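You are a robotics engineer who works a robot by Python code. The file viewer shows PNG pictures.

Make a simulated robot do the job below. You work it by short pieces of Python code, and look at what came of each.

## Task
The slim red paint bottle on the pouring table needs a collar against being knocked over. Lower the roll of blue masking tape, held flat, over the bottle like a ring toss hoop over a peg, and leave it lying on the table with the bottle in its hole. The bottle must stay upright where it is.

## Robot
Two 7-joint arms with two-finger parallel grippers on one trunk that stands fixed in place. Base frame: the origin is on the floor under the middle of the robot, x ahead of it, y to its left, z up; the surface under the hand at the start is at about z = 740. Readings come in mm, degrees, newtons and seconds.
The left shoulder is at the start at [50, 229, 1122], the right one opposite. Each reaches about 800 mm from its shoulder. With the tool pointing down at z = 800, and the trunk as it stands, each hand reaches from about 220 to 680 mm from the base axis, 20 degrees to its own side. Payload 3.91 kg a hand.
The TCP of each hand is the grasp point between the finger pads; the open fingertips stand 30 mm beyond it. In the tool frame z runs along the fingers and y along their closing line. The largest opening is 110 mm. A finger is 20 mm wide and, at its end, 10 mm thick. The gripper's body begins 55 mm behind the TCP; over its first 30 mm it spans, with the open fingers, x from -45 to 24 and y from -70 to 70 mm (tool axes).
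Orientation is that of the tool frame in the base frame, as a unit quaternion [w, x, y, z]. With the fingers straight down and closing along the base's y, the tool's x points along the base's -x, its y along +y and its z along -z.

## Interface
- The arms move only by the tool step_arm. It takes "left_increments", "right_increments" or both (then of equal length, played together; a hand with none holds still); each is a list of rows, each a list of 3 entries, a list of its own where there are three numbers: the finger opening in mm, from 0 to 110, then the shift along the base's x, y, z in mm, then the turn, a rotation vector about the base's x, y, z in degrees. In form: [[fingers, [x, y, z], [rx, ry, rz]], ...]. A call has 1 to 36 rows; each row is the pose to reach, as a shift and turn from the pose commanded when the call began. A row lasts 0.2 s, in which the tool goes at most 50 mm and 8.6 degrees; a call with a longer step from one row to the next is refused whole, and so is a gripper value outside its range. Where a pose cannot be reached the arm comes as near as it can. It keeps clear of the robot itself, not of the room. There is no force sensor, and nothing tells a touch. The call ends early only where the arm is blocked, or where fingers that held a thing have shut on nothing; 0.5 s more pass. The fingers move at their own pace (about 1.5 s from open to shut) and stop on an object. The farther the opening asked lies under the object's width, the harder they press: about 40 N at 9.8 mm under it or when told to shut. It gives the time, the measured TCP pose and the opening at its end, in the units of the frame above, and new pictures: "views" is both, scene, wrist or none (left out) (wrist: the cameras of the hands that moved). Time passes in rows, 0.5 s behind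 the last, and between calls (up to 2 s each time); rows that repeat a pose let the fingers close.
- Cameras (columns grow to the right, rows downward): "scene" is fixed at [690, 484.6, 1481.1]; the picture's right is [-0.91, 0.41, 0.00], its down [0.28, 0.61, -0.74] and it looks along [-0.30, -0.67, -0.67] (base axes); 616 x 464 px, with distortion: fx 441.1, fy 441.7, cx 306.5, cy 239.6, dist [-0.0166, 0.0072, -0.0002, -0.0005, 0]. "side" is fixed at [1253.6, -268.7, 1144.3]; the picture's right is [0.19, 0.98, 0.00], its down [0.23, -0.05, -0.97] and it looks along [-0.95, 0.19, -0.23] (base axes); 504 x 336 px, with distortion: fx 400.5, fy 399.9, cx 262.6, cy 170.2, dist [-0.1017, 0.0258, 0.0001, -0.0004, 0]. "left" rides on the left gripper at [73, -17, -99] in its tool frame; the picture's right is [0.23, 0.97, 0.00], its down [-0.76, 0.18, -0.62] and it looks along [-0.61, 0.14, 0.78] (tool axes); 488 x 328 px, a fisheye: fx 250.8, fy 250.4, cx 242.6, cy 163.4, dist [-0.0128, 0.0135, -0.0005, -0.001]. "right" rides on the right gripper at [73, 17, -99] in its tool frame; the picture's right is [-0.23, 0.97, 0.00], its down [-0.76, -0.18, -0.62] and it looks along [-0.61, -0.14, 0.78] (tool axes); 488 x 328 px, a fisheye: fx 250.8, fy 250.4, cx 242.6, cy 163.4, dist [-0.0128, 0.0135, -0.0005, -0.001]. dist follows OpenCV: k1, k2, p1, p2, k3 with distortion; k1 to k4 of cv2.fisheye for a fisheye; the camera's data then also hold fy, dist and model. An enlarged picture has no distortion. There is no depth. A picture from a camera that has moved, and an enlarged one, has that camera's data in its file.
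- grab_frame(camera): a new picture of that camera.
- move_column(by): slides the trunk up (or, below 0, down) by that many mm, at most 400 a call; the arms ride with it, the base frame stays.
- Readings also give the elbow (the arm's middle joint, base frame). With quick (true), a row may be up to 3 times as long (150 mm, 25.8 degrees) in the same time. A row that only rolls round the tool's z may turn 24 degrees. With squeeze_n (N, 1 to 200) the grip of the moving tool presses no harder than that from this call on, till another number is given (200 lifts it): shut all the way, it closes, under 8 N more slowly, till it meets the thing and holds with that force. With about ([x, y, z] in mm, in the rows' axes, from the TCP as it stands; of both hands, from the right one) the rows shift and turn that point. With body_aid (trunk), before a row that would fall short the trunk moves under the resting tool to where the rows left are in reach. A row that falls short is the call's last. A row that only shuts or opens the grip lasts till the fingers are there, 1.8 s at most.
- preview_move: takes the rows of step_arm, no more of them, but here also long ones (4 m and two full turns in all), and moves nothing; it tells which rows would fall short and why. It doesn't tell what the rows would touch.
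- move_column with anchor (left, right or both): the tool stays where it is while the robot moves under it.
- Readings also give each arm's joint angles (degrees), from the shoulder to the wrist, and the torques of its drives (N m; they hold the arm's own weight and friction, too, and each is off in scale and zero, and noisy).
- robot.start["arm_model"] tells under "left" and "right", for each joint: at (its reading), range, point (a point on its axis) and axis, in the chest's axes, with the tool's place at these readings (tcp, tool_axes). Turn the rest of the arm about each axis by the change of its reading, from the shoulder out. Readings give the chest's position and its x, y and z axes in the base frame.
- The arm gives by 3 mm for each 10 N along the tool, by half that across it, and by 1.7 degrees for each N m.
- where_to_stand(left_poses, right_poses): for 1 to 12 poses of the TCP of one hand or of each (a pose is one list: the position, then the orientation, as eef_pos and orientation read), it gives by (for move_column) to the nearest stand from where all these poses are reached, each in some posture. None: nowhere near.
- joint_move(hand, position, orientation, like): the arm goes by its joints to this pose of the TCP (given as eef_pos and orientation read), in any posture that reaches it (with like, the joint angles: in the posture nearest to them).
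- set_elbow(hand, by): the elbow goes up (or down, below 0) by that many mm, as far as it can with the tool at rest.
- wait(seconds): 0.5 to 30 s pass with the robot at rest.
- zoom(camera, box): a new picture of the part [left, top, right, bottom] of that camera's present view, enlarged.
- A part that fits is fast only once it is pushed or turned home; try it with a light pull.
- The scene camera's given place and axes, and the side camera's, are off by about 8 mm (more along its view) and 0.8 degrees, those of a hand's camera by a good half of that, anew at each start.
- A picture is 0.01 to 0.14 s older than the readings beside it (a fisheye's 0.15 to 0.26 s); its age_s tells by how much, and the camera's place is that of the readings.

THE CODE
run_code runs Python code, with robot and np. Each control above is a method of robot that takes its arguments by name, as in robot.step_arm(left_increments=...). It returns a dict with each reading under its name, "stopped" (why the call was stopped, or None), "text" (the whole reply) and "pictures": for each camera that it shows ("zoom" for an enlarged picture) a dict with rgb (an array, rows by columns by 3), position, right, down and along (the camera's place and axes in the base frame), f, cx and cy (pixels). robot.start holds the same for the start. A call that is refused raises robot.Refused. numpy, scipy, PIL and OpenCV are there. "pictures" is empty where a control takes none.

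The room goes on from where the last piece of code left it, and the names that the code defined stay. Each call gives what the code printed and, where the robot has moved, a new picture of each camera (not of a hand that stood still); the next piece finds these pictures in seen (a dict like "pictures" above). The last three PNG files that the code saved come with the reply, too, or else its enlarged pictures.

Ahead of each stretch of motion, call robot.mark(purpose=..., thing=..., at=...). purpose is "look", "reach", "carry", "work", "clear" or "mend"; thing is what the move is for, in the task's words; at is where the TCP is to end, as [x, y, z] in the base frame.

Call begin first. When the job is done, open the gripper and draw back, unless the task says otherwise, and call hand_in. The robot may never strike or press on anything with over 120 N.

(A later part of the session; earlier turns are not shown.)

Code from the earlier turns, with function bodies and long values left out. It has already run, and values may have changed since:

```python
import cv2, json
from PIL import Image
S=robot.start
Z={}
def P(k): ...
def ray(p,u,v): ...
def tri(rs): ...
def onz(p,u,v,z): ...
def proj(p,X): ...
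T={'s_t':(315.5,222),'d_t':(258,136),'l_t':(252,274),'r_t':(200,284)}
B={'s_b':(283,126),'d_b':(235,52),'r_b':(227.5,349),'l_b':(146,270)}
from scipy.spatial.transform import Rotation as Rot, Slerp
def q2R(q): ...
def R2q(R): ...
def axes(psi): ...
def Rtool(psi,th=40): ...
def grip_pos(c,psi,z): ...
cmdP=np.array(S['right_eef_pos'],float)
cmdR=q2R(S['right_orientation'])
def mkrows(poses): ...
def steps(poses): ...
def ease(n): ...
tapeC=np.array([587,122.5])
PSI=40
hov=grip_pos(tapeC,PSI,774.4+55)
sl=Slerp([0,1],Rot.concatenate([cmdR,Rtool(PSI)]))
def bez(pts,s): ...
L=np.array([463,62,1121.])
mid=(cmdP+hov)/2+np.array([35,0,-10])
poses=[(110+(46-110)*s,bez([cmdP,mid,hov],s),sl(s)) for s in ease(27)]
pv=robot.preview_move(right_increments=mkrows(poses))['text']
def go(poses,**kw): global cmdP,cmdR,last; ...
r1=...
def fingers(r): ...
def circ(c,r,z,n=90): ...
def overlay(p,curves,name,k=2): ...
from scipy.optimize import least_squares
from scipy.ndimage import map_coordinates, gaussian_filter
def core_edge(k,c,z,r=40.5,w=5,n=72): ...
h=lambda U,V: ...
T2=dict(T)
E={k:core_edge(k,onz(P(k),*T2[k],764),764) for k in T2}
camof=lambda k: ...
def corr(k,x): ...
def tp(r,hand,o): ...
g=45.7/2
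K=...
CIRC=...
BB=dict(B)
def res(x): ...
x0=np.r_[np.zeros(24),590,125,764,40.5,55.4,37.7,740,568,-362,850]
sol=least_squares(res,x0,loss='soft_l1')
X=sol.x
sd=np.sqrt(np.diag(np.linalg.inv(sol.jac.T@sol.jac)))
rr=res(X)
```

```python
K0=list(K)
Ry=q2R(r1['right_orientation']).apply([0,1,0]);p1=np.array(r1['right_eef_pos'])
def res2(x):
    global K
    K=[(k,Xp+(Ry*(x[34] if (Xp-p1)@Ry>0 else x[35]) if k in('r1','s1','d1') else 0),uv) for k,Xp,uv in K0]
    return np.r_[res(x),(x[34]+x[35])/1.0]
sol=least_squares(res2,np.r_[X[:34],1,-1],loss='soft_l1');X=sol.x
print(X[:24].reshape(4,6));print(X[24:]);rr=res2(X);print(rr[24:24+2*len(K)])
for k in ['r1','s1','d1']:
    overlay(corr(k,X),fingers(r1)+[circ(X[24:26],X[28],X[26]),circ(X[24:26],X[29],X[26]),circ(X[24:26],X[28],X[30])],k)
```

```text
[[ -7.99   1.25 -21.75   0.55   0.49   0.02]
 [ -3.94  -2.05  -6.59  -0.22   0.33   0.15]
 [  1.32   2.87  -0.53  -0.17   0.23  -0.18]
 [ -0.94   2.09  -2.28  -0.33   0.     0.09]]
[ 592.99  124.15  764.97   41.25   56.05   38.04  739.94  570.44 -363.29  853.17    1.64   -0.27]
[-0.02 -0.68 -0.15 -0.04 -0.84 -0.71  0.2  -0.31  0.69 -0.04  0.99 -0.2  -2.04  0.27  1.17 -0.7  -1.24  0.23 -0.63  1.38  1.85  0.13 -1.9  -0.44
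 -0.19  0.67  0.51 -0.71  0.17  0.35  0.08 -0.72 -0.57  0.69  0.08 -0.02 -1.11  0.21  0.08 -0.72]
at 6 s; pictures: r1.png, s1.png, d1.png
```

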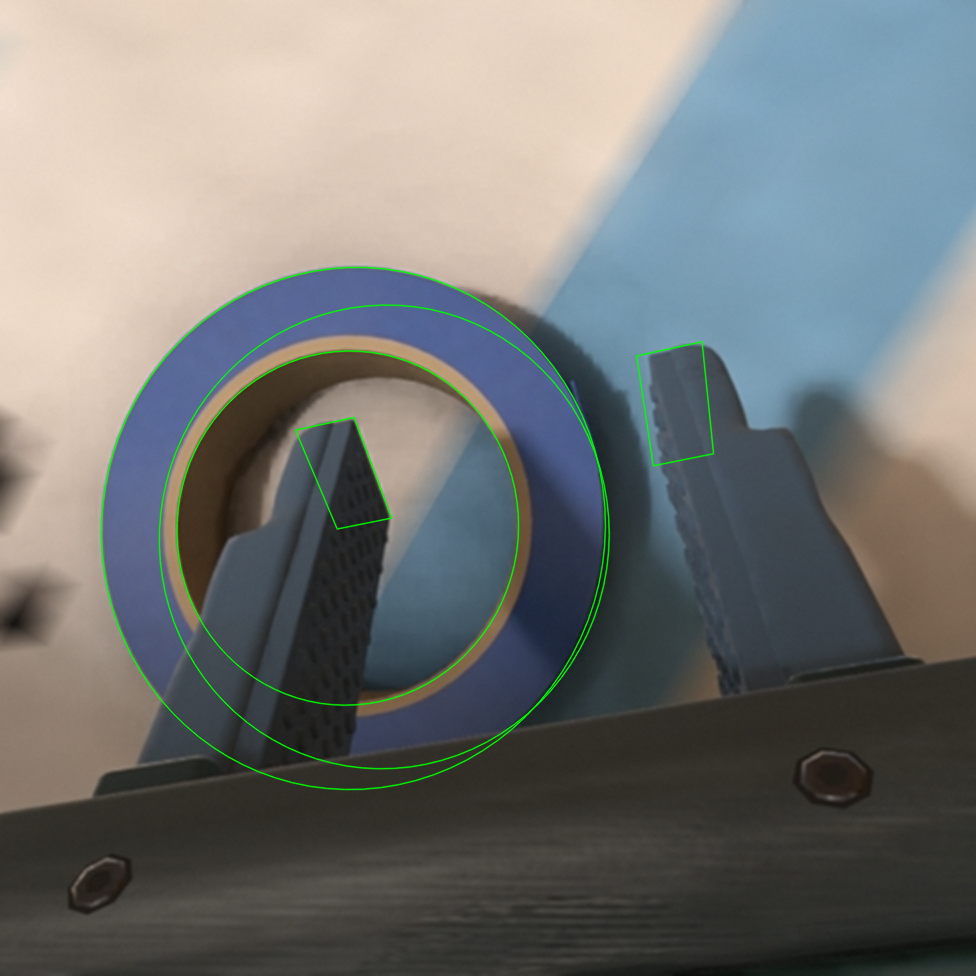

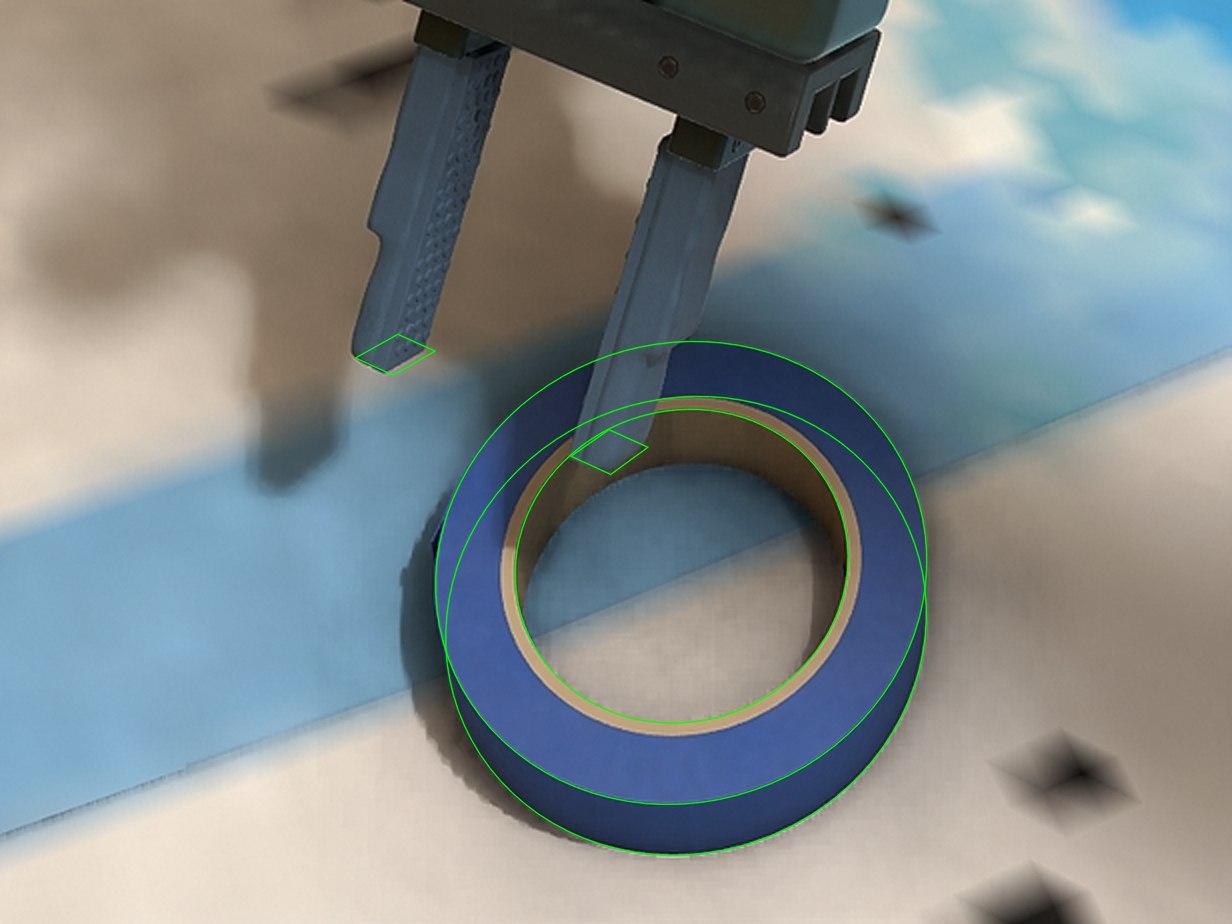

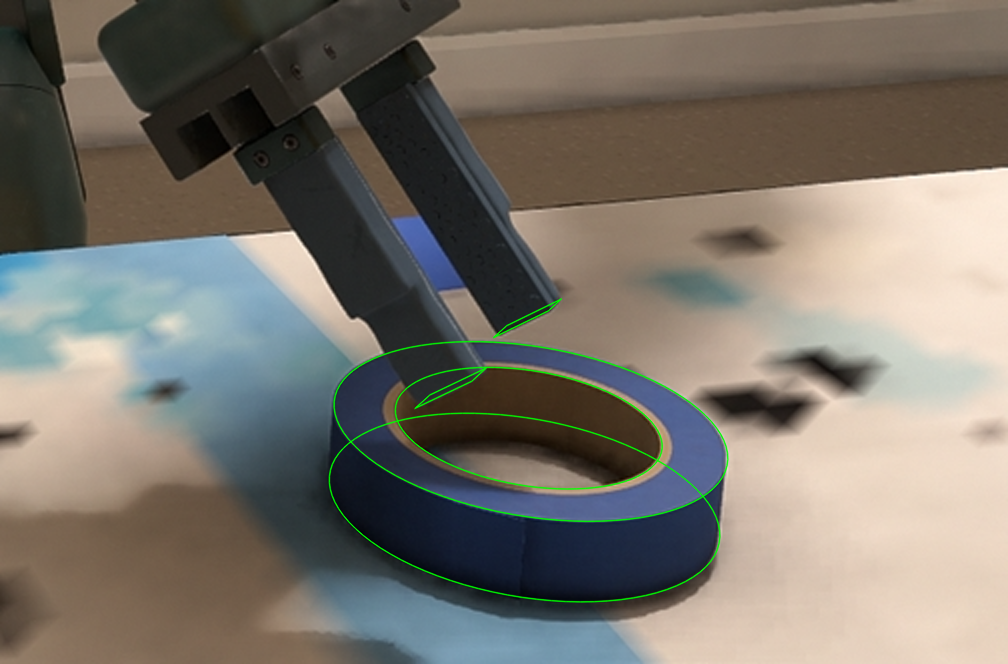

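```python
tapeC=X[24:26].copy();botC=X[31:33].copy()
G=grip_pos(tapeC,PSI,775.2)-np.array([.3,0,0])
robot.mark(purpose='reach',thing='roll of blue masking tape',at=[float(v) for v in G])
poses=[(46-8*s,bez([cmdP,G+[0,0,30],G],s),cmdR) for s in ease(6)]+[(0,G,cmdR)]
r2=go(poses)
Z['r2']=robot.zoom(camera='right',box=[70,20,330,225])
Z['s2']=robot.zoom(camera='scene',box=[200,330,330,450])
Z['d2']=robot.zoom(camera='side',box=[330,205,440,300])
for k in ['r2','s2','d2']:
    overlay(corr(k,X),fingers(r2)+[circ(X[24:26],X[28],X[26]),circ(X[24:26],X[29],X[26])],k)
```

```text
None
t: 7.9
left_eef_pos: [463.1, 127.5, 1151.3]
left_orientation: [0.0, 0.0, 1.0, 0.001]
left_opening: 110.0
left_joint angles: [106.9, 27.7, -73.4, 84.3, -76.2, 115.3, -118.1]
left_joint torques: [9.5, -0.43, 5.37, -1.04, -0.05, 0.06, 0.08]
left_elbow: [319.3, 356.3, 1208.2]
right_eef_pos: [613.4, 81.0, 775.3]
right_orientation: [-0.117, 0.882, 0.321, 0.323]
right_opening: 19.0
right_joint angles: [72.3, 2.0, -100.9, 54.7, -117.3, 33.0, 28.3]
right_joint torques: [16.56, -0.39, 3.41, 0.89, -0.17, -0.26, -0.11]
right_elbow: [343.6, -219.1, 1023.5]
right joints allow a turn about the tool's z of: [180.0, -210.0]
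trunk travel left (down, up): [-342.0, 161.0]
chest position: [-0.1, 0.2, 1120.3]
chest axes: [[1.0, 0.0, 0.0001], [0.0, 1.0, 0.0], [-0.0001, 0.0, 1.0]]
err [ 0.5  -1.49  0.1 ] [ 0.09 -0.19 -0.02]
at 8 s; pictures: scene, right, side, r2.png, s2.png, d2.png
```

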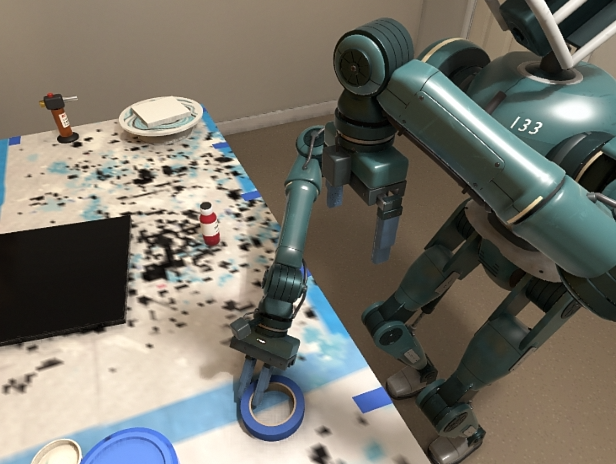

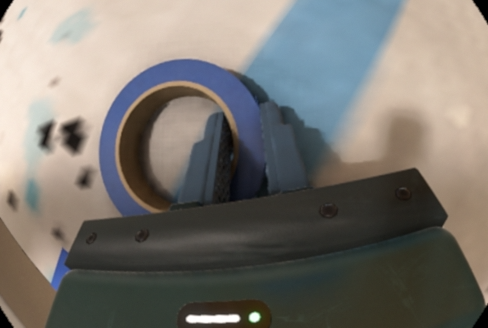

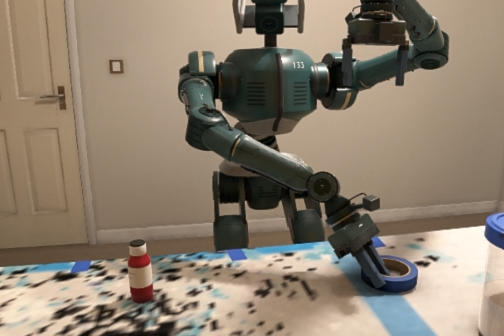

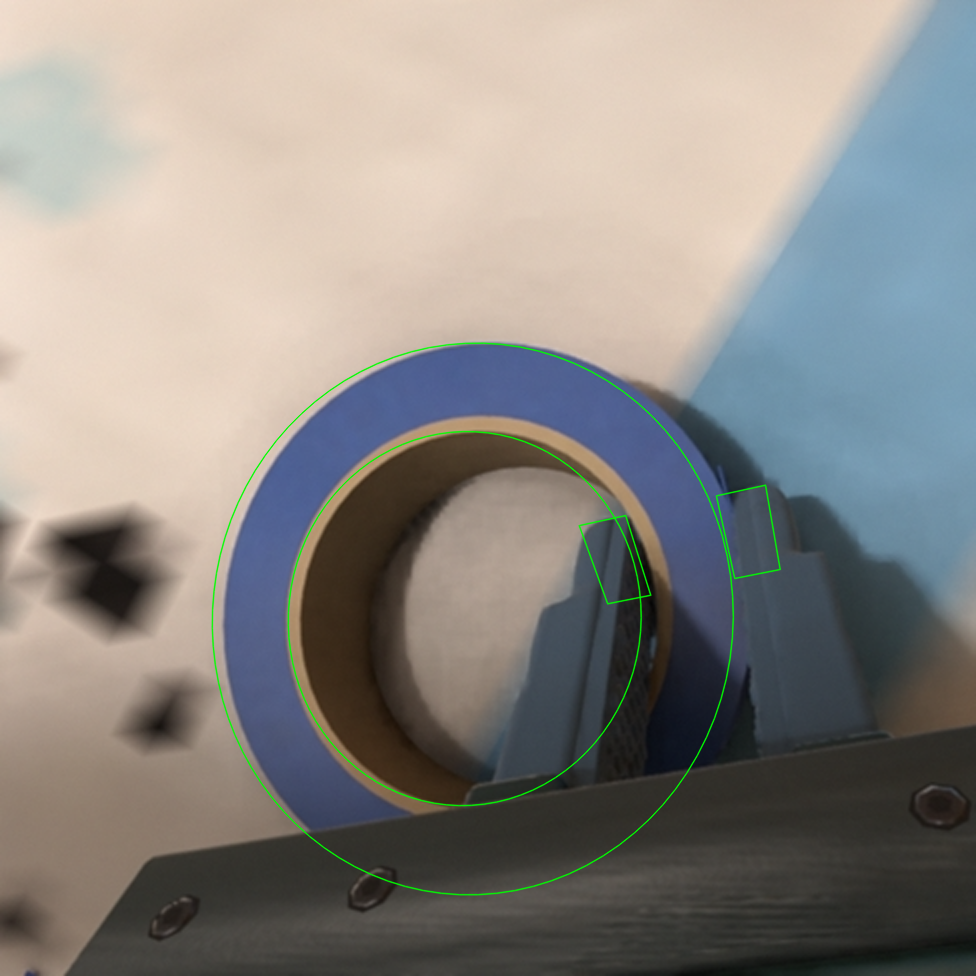

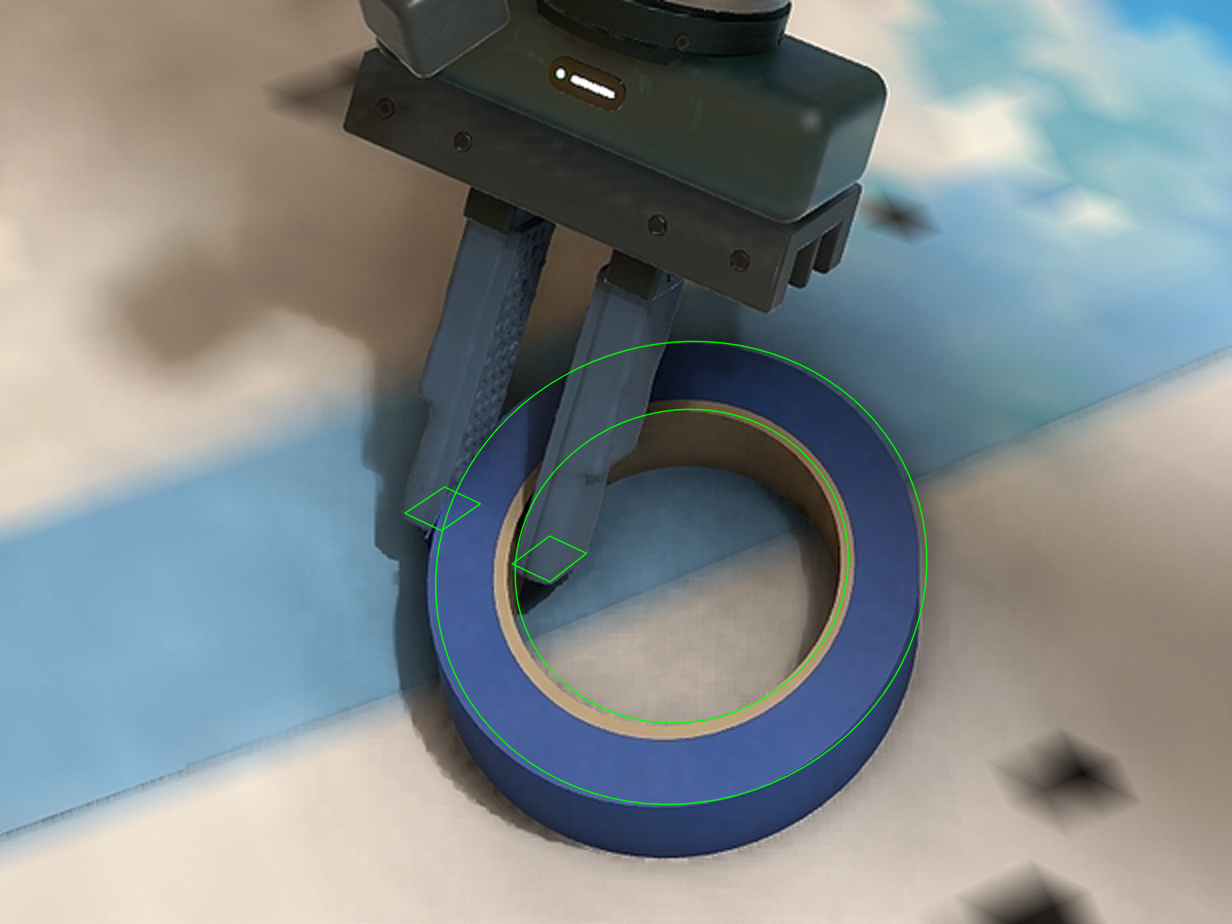

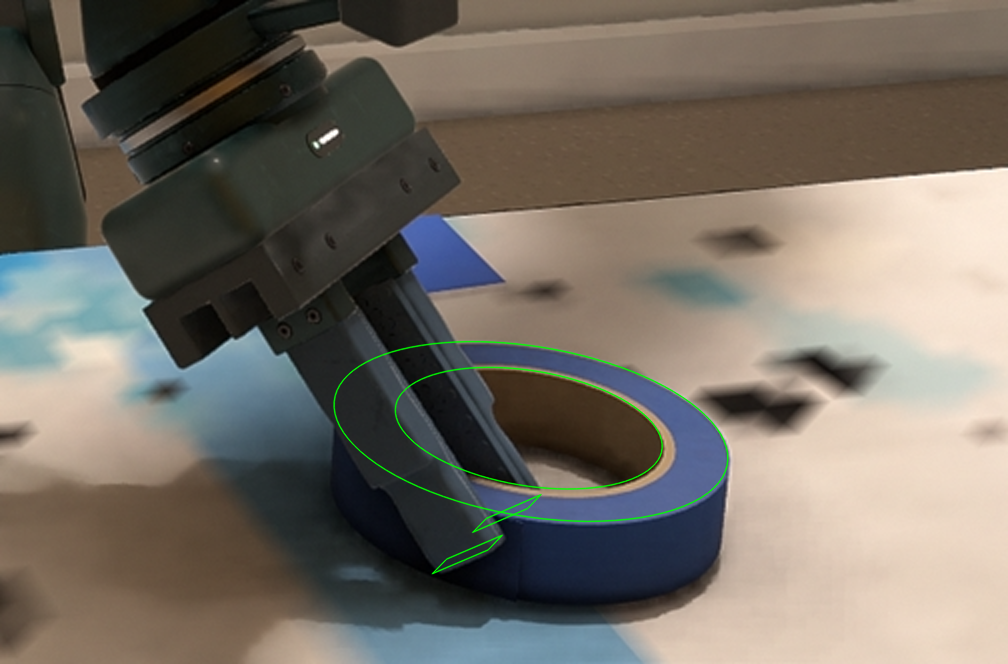

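```python
PS2=8
t2,rr2=axes(PS2)
H=np.r_[botC,0]+54*rr2-13.5*t2;H[2]=918
sl=Slerp([0,1],Rot.concatenate([cmdR,Rtool(PS2)]))
pts=[cmdP,cmdP+[0,0,130],H+[5,260,20],H]
ss=np.linspace(0,1,400);cv=np.array([bez(pts,s) for s in ss]);al=np.r_[0,np.cumsum(np.linalg.norm(np.diff(cv,axis=0),axis=1))];al/=al[-1]
poses=[(0,bez(pts,np.interp(s,al,ss)),sl(s)) for s in ease(22)]
print(steps(poses));print(np.array([p for _,p,_ in poses]))
cl=min(np.linalg.norm(p+R.apply(o)-L) for _,p,R in poses for o in ([0,0,0],[0,0,-100],[0,0,-190],[73,17,-99]));print(cl)
pv=robot.preview_move(right_increments=mkrows(poses))['text'];print(pv)
if 'every row is in reach' in pv and cl>120:
    robot.mark(purpose='carry',thing='roll of blue masking tape',at=[float(H[0]),float(H[1]),775.])
    r3=go(poses)
    Z['r3']=robot.zoom(camera='right',box=[70,20,330,225])
    Z['s3']=robot.zoom(camera='scene',box=[150,145,270,255])
    Z['d3']=robot.zoom(camera='side',box=[70,175,200,310])
    for k in ['r3','s3','d3']:
        overlay(corr(k,X),fingers(r3)+[circ(botC,14,X[33]),circ(botC,21.5,740)],k)
```

```text
(np.float64(38.59525451949759), np.float64(2.1758076634109718))
[[ 612.89   82.43  778.61]
 [ 612.74   81.63  788.38]
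 [ 612.16   78.29  803.56]
 [ 610.75   69.99  822.4 ]
 [ 608.29   54.92  842.33]
 [ 604.86   32.99  860.92]
 [ 600.77    5.39  876.93]
 [ 596.32  -26.46  890.09]
 [ 591.77  -61.3   900.56]
 [ 587.32  -98.11  908.65]
 [ 583.1  -136.    914.64]
 [ 579.24 -174.17  918.85]
 [ 575.81 -211.88  921.53]
 [ 572.86 -248.41  922.97]
 [ 570.43 -283.08  923.41]
 [ 568.49 -315.22  923.1 ]
 [ 567.03 -344.18  922.27]
 [ 565.99 -369.29  921.17]
 [ 565.3  -389.93  920.  ]
 [ 564.88 -405.46  918.97]
 [ 564.66 -415.24  918.26]
 [ 564.59 -418.64  918.  ]]
155.90130153707315
every row is in reach
stopped in row 8 (right hand): the held thing left the tool; the commanded pose is now the measured one
t: 9.8
left_eef_pos: [463.4, 127.8, 1151.1]
left_orientation: [0.0, 0.0, 1.0, 0.001]
left_opening: 110.0
left_joint angles: [106.8, 27.8, -73.4, 84.4, -76.2, 115.2, -118.1]
left_joint torques: [9.94, -1.42, 5.16, -1.13, -0.06, 0.02, 0.15]
left_elbow: [319.3, 356.3, 1208.2]
right_eef_pos: [598.1, -2.5, 878.5]
right_orientation: [-0.095, 0.902, 0.259, 0.331]
right_opening: 0.0
right_joint angles: [83.8, 20.8, -98.8, 83.2, -122.4, 46.0, 44.9]
right_joint torques: [16.5, 1.47, 5.45, 0.59, -0.17, -0.13, -0.15]
right_elbow: [342.0, -320.8, 1086.7]
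right joints allow a turn about the tool's z of: [170.0, -250.0]
trunk travel left (down, up): [-341.0, 162.0]
chest position: [0.2, 0.3, 1121.3]
chest axes: [[1.0, 0.0, -0.0002], [0.0, 1.0, -0.0003], [0.0002, 0.0003, 1.0]]
stopped in row 8 (right hand): the held thing left the tool; the commanded pose is now the measured one
err [ 33.51 416.14 -39.5 ] [ 0.1  -0.29 24.04]
at 10 s; pictures: scene, right, side, r3.png, s3.png, d3.png
```

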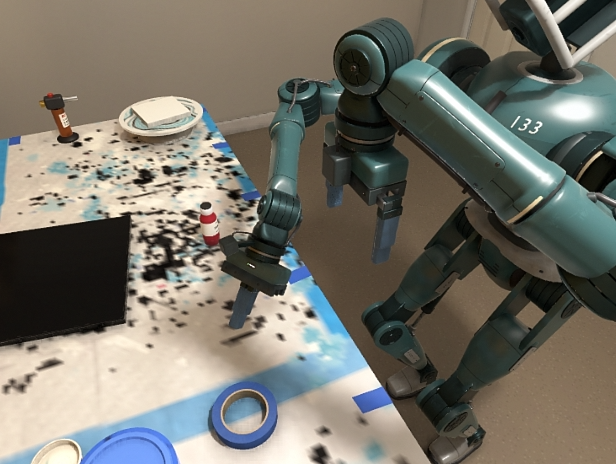

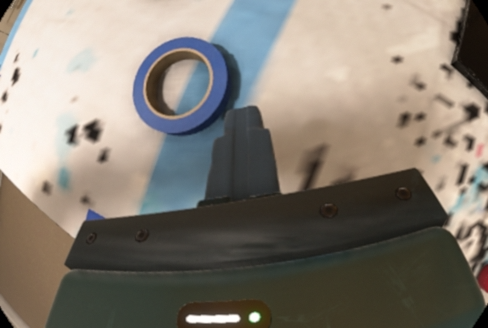

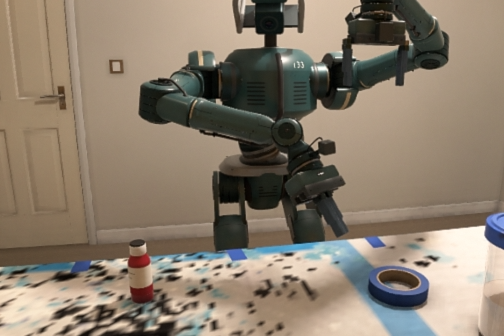

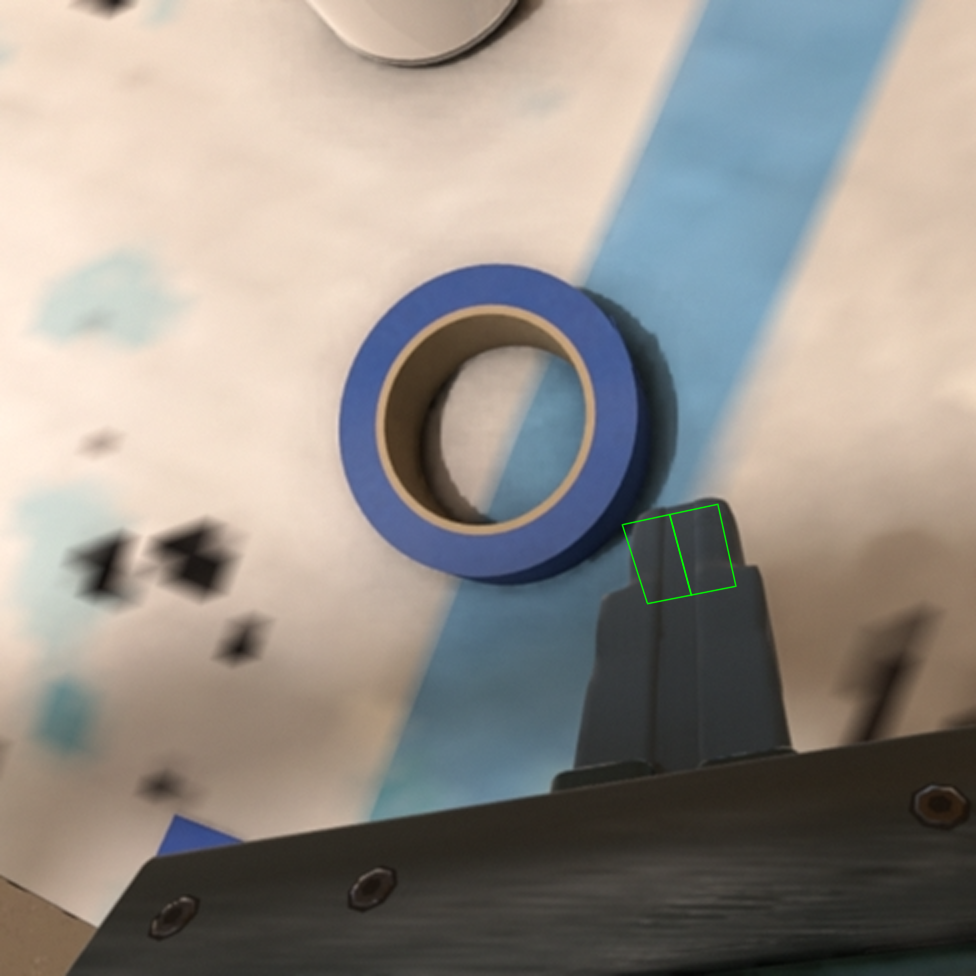

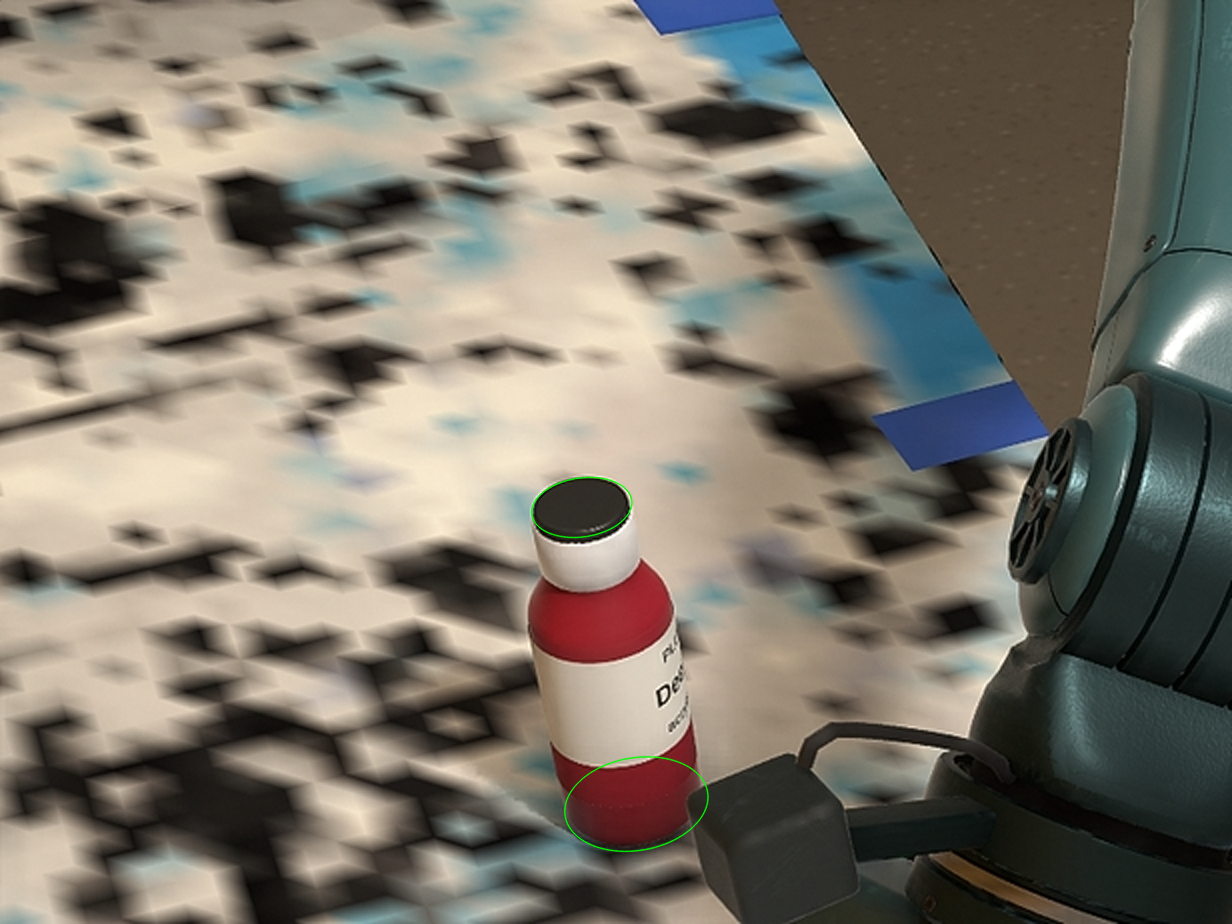

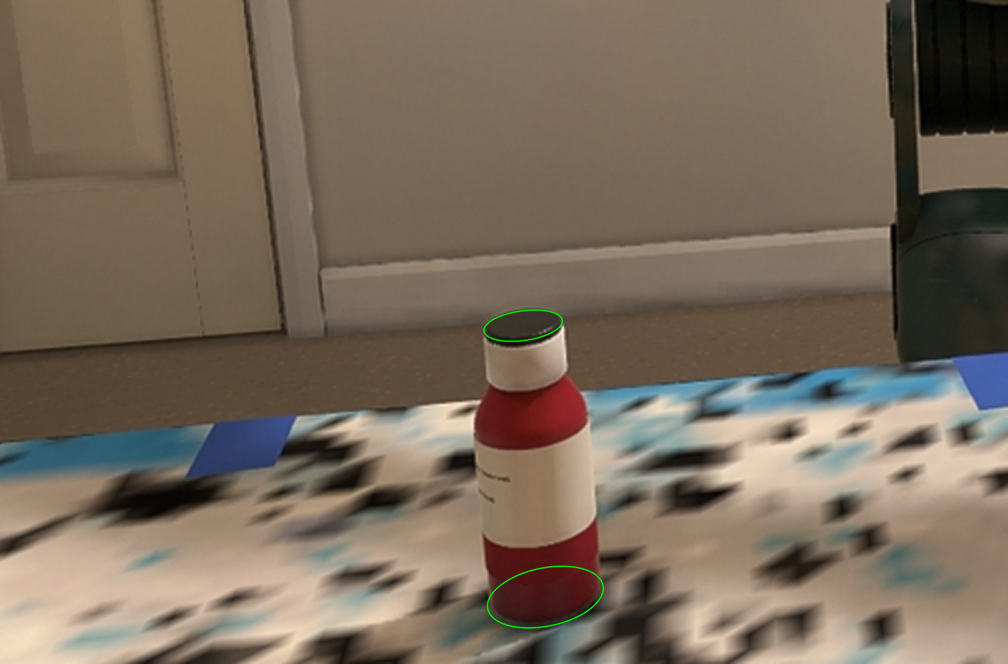

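```python
cmdP=np.array(r3['right_eef_pos'],float);cmdR=q2R(r3['right_orientation'])
Z['s4']=robot.zoom(camera='scene',box=[190,365,300,460])
Z['d4']=robot.zoom(camera='side',box=[350,250,450,320])
def core_edge2(k,c,R=np.eye(3),r=41.2,w=5,n=72):
    p=corr(k,X);im=p['rgb'].astype(float);b=gaussian_filter(im[...,2]-im[...,0],0.6)
    out=[]
    for a in np.linspace(0,2*np.pi,n,endpoint=False):
        rr=np.linspace(r-w,r+w,81);Xp=c+np.c_[rr*np.cos(a),rr*np.sin(a),np.zeros(81)]@R.T
        uv=proj(p,Xp);v=map_coordinates(b,[uv[:,1],uv[:,0]],order=1)
        i0=np.argmin(v);lo=v[i0];hi=v[-1]
        if lo<-25 and hi>35:
            m=(lo+hi)/2;i=i0+np.argmax(v[i0:]>m);f=(m-v[i-1])/(v[i]-v[i-1]);out.append(uv[i-1]*(1-f)+uv[i]*f)
    return np.array(out).reshape(-1,2)
def fit_ring(keys,c0,tilt0=(0,0),w=7):
    y=np.r_[c0,tilt0].astype(float)
    for ww in (w,4,3):
        Rm=Rot.from_rotvec([y[3],y[4],0],degrees=True).as_matrix()
        EE={k:core_edge2(k,y[:3],Rm,w=ww) for k in keys}
        RS=[(ray(corr(k,X),u,v),.4 if k[0]=='r' else 1) for k in keys for u,v in EE[k]]
        O=np.array([a[0][0] for a in RS]);D=np.array([a[0][1] for a in RS]);W=np.array([a[1] for a in RS])
        def f(y):
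            n=Rot.from_rotvec([y[3],y[4],0],degrees=True).apply([0,0,1])
            q=O+D*(((y[:3]-O)@n)/(D@n))[:,None]
            return (np.linalg.norm(q-y[:3],axis=1)-X[27])/W
        s=least_squares(f,y,loss='soft_l1');y=s.x
    print(keys,{k:len(v) for k,v in EE.items()},y,'rms',np.sqrt(np.mean(s.fun**2)).round(2))
    return y
c0=onz(corr('r3',X),*h(486,420),765)
for ks in (['r3'],['s4'],['s4','d4'],['r3','s4','d4']): y=fit_ring(ks,c0)
tapeC=y[:2].copy()
R2=q2R(r2['right_orientation'])
for obs in ([('s2',770,311),('d2',459,181),('r2',150,858)],[('s2',345,129),('d2',299,306)]):
    x,e=tri([ray(corr(k,X),*h(u,v)) for k,u,v in obs]);print('rail corner',R2.inv().apply(x-r2['right_eef_pos']),e)
print('jar edge',onz(corr('r3',X),*h(415,65),740))
# bottle profile
p=corr('d3',X)
for a,b in [((484,345),(566,338)),((475,430),(590,420)),((484,540),(598,525))]:
    d=(np.r_[botC,800]-p['position'])@p['along']
    q=[(lambda o,dd:o+dd*((np.r_[botC,0]-o)@t2)/(dd@t2))(*ray(p,*h(*u))) for u in (a,b)];print(q,np.linalg.norm(q[0]-q[1]))
def grip2(c,psi,th,low=2.2):
    a=np.radians(th);hh=25-low;span=20*np.cos(a)+hh*np.tan(a)
    tc=30*np.sin(a)+10*np.cos(a)-span/2;rm=(np.sqrt(38**2-span**2/4)+56)/2-1.5
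    t,r=axes(psi);p=np.r_[c[:2],0]+rm*r-tc*t;p[2]=740+low+10*np.sin(a)+30*np.cos(a);return p
for psi in (15,25,32):
    G=grip2(tapeC,psi,32);print(psi,G)
    print(robot.preview_move(right_increments=mkrows([(44,G+[0,0,45],Rtool(psi,32)),(40,G,Rtool(psi,32))]))['text'])
```

```text
['r3'] {'r3': 72} [643.69 110.91 765.63  -0.13   0.58] rms 0.05
['s4'] {'s4': 72} [643.73 116.15 763.75   0.07  -0.22] rms 0.02
['s4', 'd4'] {'s4': 72, 'd4': 72} [643.76 116.75 765.06   0.13   0.08] rms 0.12
['r3', 's4', 'd4'] {'r3': 72, 's4': 34, 'd4': 19} [643.93 111.99 763.64   0.77  -0.11] rms 1.12
rail corner [ 22.83 -55.32 -54.88] [array([-0. , -0.1,  0.1]), array([-0.1, -0.4, -0.4]), array([0.1, 0.5, 0.3])]
rail corner [ 23.63  54.82 -54.54] [array([ 0.1,  0.1, -0. ]), array([-0.1, -0.1,  0. ])]
jar edge [771.66 206.04 740.  ]
[array([ 572.42, -377.37,  847.3 ]), array([ 568.36, -348.42,  845.62])] 29.281973180857452
[array([ 573.23, -383.13,  813.76]), array([ 567.46, -342.05,  810.77])] 41.59270256230602
[array([ 573.28, -383.48,  768.04]), array([ 567.45, -341.99,  766.27])] 41.9255997613651
15 [646.8   67.39 772.94]
every row is in reach
25 [654.5   68.56 772.94]
every row is in reach
32 [659.71  70.17 772.94]
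every row is in reach
at 10 s; pictures: scene, side, 033_zoom.png, 034_zoom.png
```

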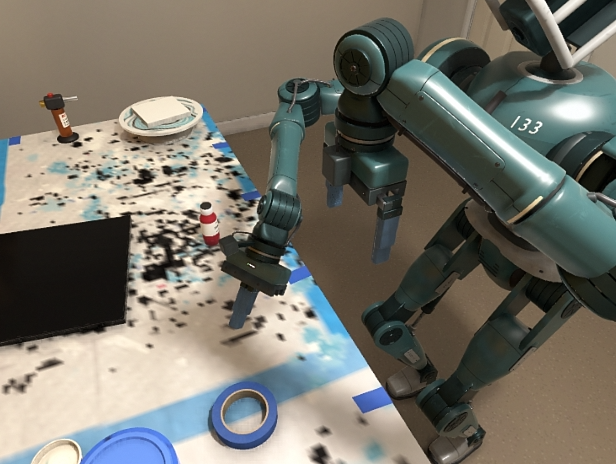

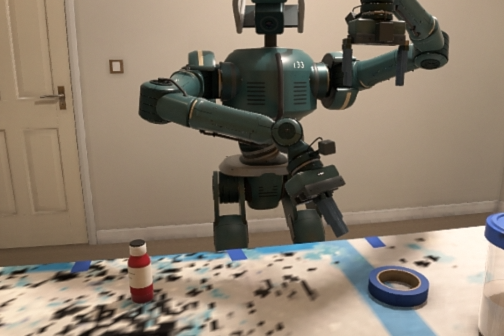

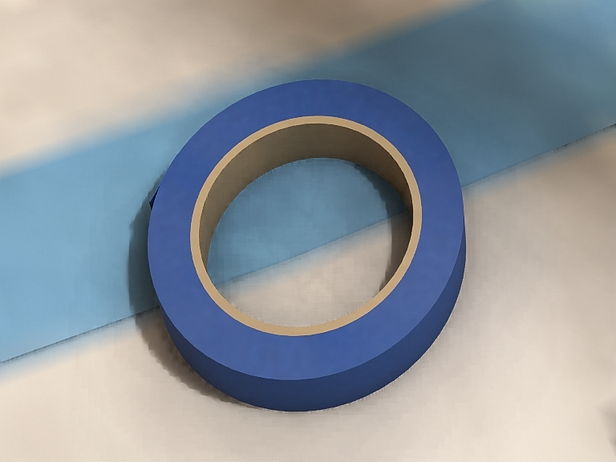

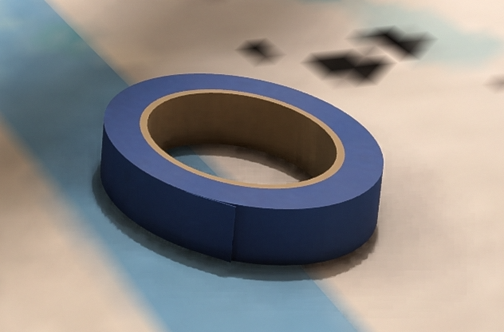

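```python
Z['r4']=robot.zoom(camera='right',box=[120,20,290,150])
print(Z['r4']['text']);print(P('r3')['position'],P('r4')['position'],P('r3')['along'],P('r4')['along'])
for ks in (['r4'],['r4','s4','d4']): y=fit_ring(ks,np.array([643.7,115,765]))
tapeC=y[:2].copy()
```

```text
2.35 times; it has an f, cx and cy of its own
[ 602.2  -21.9 1001.5] [ 602.2  -21.9 1001.5] [-0.04  0.14 -0.99] [-0.04  0.14 -0.99]
['r4'] {'r4': 72} [643.72 111.13 765.04  -0.32   0.56] rms 0.04
['r4', 's4', 'd4'] {'r4': 72, 's4': 49, 'd4': 15} [644.09 112.81 761.89   1.24  -0.01] rms 1.15
at 10 s; pictures: 039_zoom.png
```

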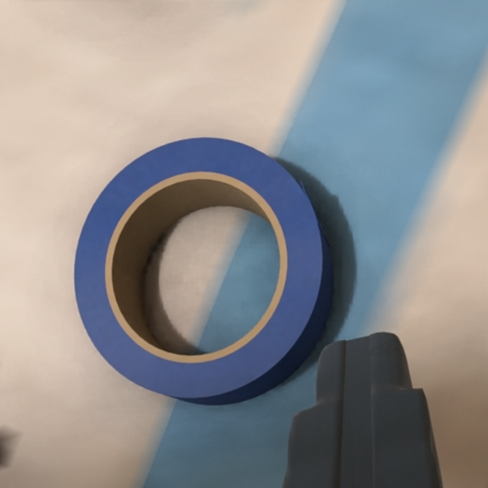

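```python
Z['s5']=robot.zoom(camera='scene',box=[190,240,310,345])
Z['d5']=robot.zoom(camera='side',box=[275,165,385,245])
for k in ['s5','d5']:
    overlay(corr(k,X),fingers(r3)+[np.array([tp(r3,'right',o) for o in ([23.3,-55,-55],[23.3,55,-55],[-23.3,55,-55],[-23.3,-55,-55])])],k)
# table-plane maps from hand camera r1 vs r4 vs scene
def tmap(k,x0=500,x1=760,y0=30,y1=290,s=3):
    p=corr(k,X);xs,ys=np.meshgrid(np.arange(x0,x1,1/s),np.arange(y0,y1,1/s))
    uv=proj(p,np.c_[xs.ravel(),ys.ravel(),np.full(xs.size,740.)]).astype(np.float32).reshape(*xs.shape,2)
    return cv2.remap(p['rgb'],uv[...,0],uv[...,1],cv2.INTER_LINEAR)
Z['r5']=robot.zoom(camera='right',box=[40,20,290,200])
Image.fromarray(np.hstack([tmap('r2',450,710),tmap('r5',450,710)])).save('maps.png')
```

```text
at 10 s; pictures: s5.png, d5.png, maps.png
```

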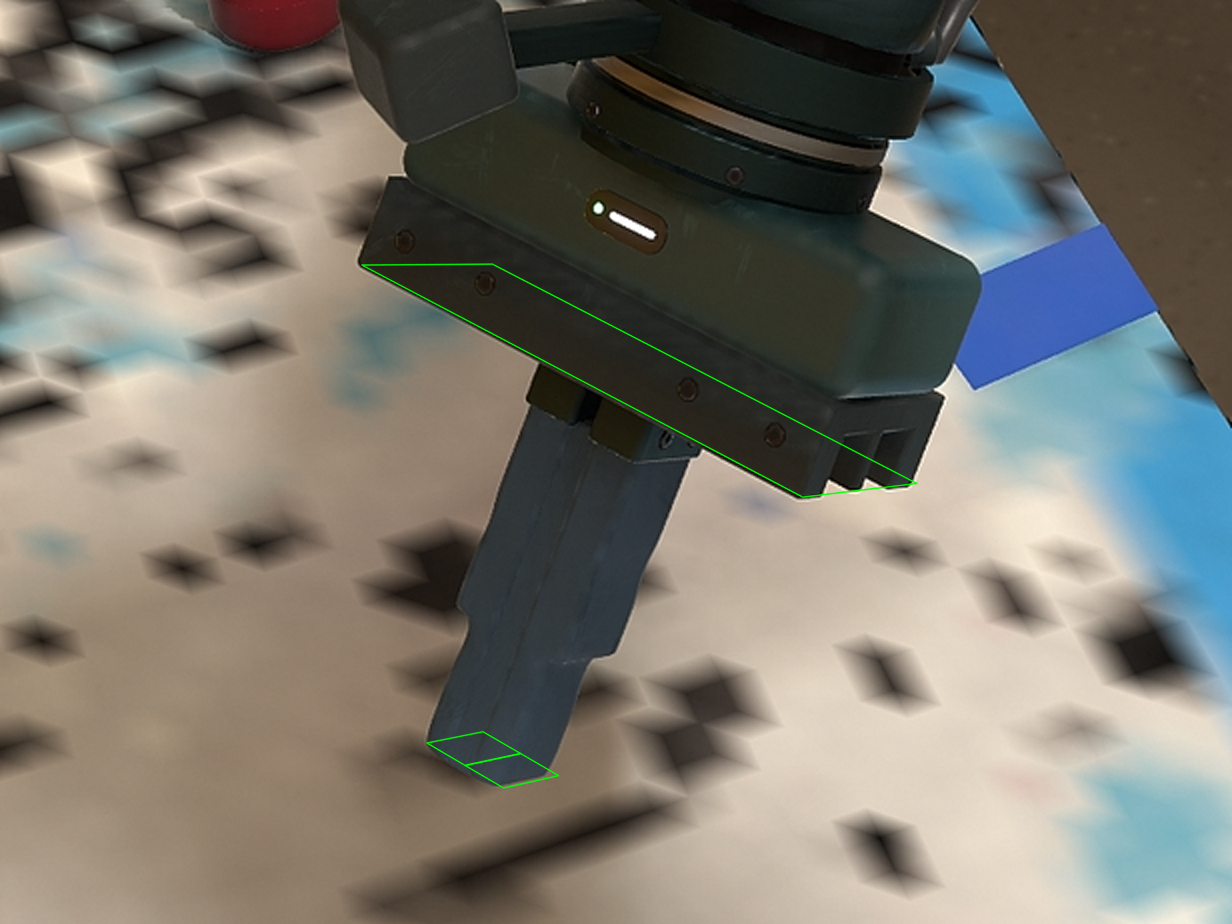

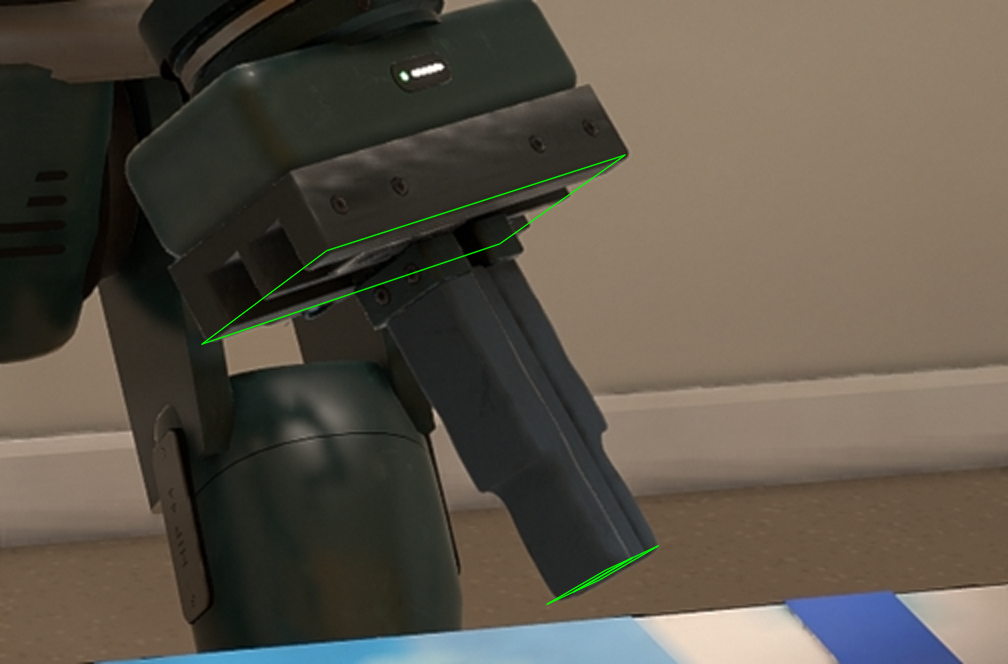

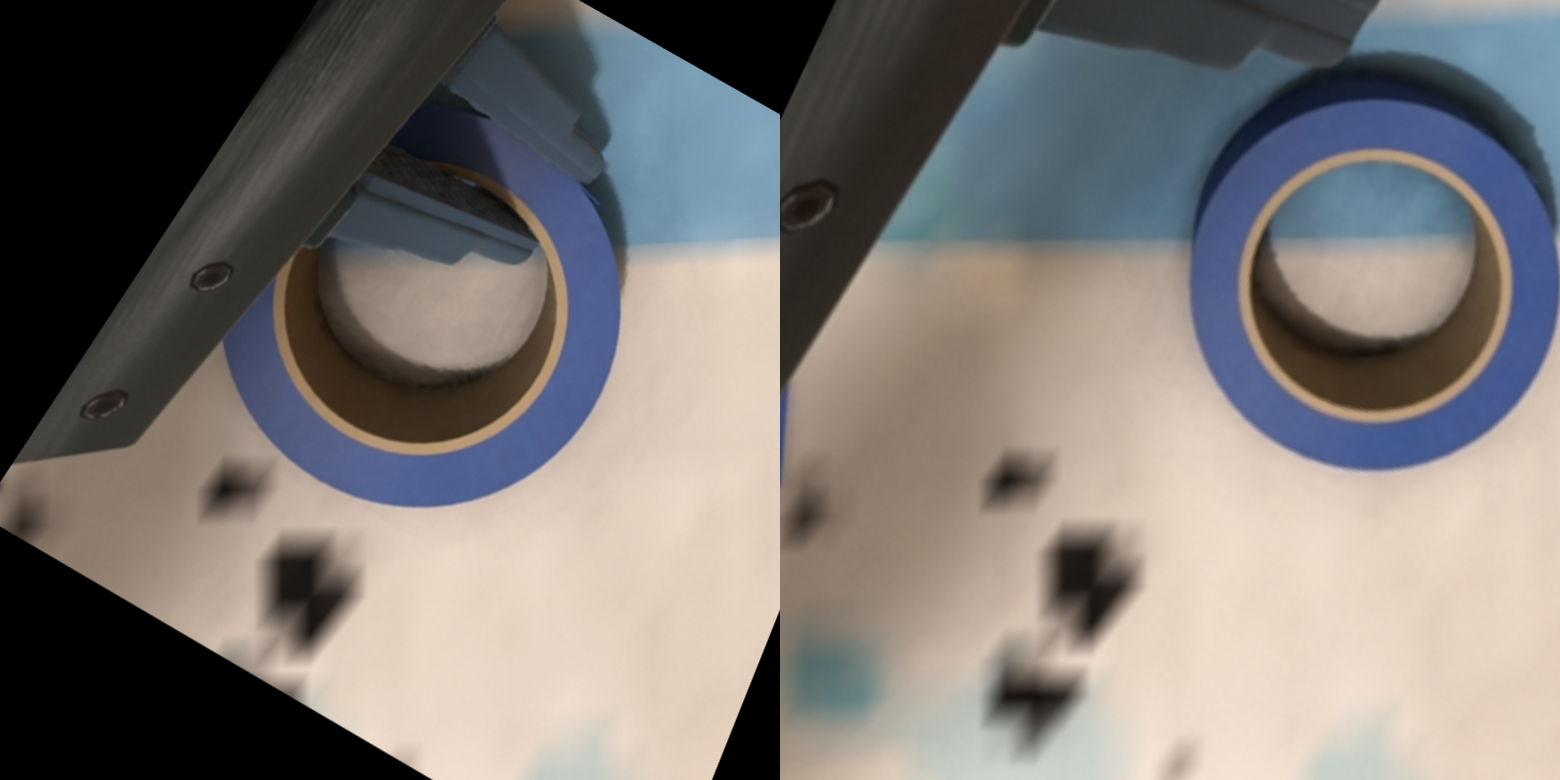

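```python
def go(poses,**kw):
    global cmdP,cmdR,last
    last=robot.step_arm(right_increments=mkrows(poses),**kw)
    cmdP,cmdR=np.array(poses[-1][1]),poses[-1][2]
    print('stopped:',last['stopped'])
    for k in ['t','right_eef_pos','right_opening','right_joint angles','right_joint torques','chest position']: print(k,last[k])
    print('err',np.array(last['right_eef_pos'])-cmdP,(q2R(last['right_orientation'])*cmdR.inv()).as_rotvec(degrees=True))
    if last['stopped']: cmdP=np.array(last['right_eef_pos'],float);cmdR=q2R(last['right_orientation'])
    return last
tapeC=np.array([643.7,116.0]);PSI=25;TH=32
t1,rr1=axes(PSI)
G=grip2(tapeC,PSI,TH)+1.5*rr1-1.0*t1
sl=Slerp([0,1],Rot.concatenate([cmdR,Rtool(PSI,TH)]))
poses=[(46,bez([cmdP,G+[0,0,95],G+[0,0,60],G],s),sl(min(1,s*1.6))) for s in ease(11)]
print(G,steps(poses));print(np.array([p-G for _,p,_ in poses]))
pv=robot.preview_move(right_increments=mkrows(poses))['text'];print(pv)
if 'every row is in reach' in pv:
    robot.mark(purpose='mend',thing='roll of blue masking tape',at=[float(v) for v in G])
    r6=go(poses)
    Z['r6']=robot.zoom(camera='right',box=[70,20,330,225])
    Z['s6']=robot.zoom(camera='scene',box=[180,340,310,460])
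    Z['d6']=robot.zoom(camera='side',box=[340,225,450,320])
    for k in ['r6','s6','d6']:
        overlay(corr(k,X),fingers(r6)+[circ(tapeC,X[28],X[26]),circ(tapeC,X[29],X[26])],k)
```

```text
[654.    70.79 772.94] (np.float64(20.403732670439904), np.float64(2.3674402371829713))
[[-52.08 -68.29 104.78]
 [-42.52 -55.75 102.24]
 [-30.53 -40.03  97.33]
 [-19.13 -25.08  89.4 ]
 [-10.24 -13.43  78.15]
 [ -4.51  -5.91  63.81]
 [ -1.52  -1.99  47.34]
 [ -0.34  -0.45  30.37]
 [ -0.04  -0.05  15.12]
 [ -0.    -0.     4.15]
 [  0.     0.     0.  ]]
every row is in reach
stopped: None
t 12.5
right_eef_pos [654.7, 71.1, 773.4]
right_opening 46.7
right_joint angles [71.4, -12.9, -96.1, 25.2, -108.0, 42.3, 21.4]
right_joint torques [17.27, -1.27, 1.22, 0.79, -0.07, -0.26, -0.17]
chest position [-0.0, 0.1, 1121.3]
err [0.7  0.31 0.46] [ 0.   -0.12  0.22]
at 12 s; pictures: scene, right, side, r6.png, s6.png, d6.png
```

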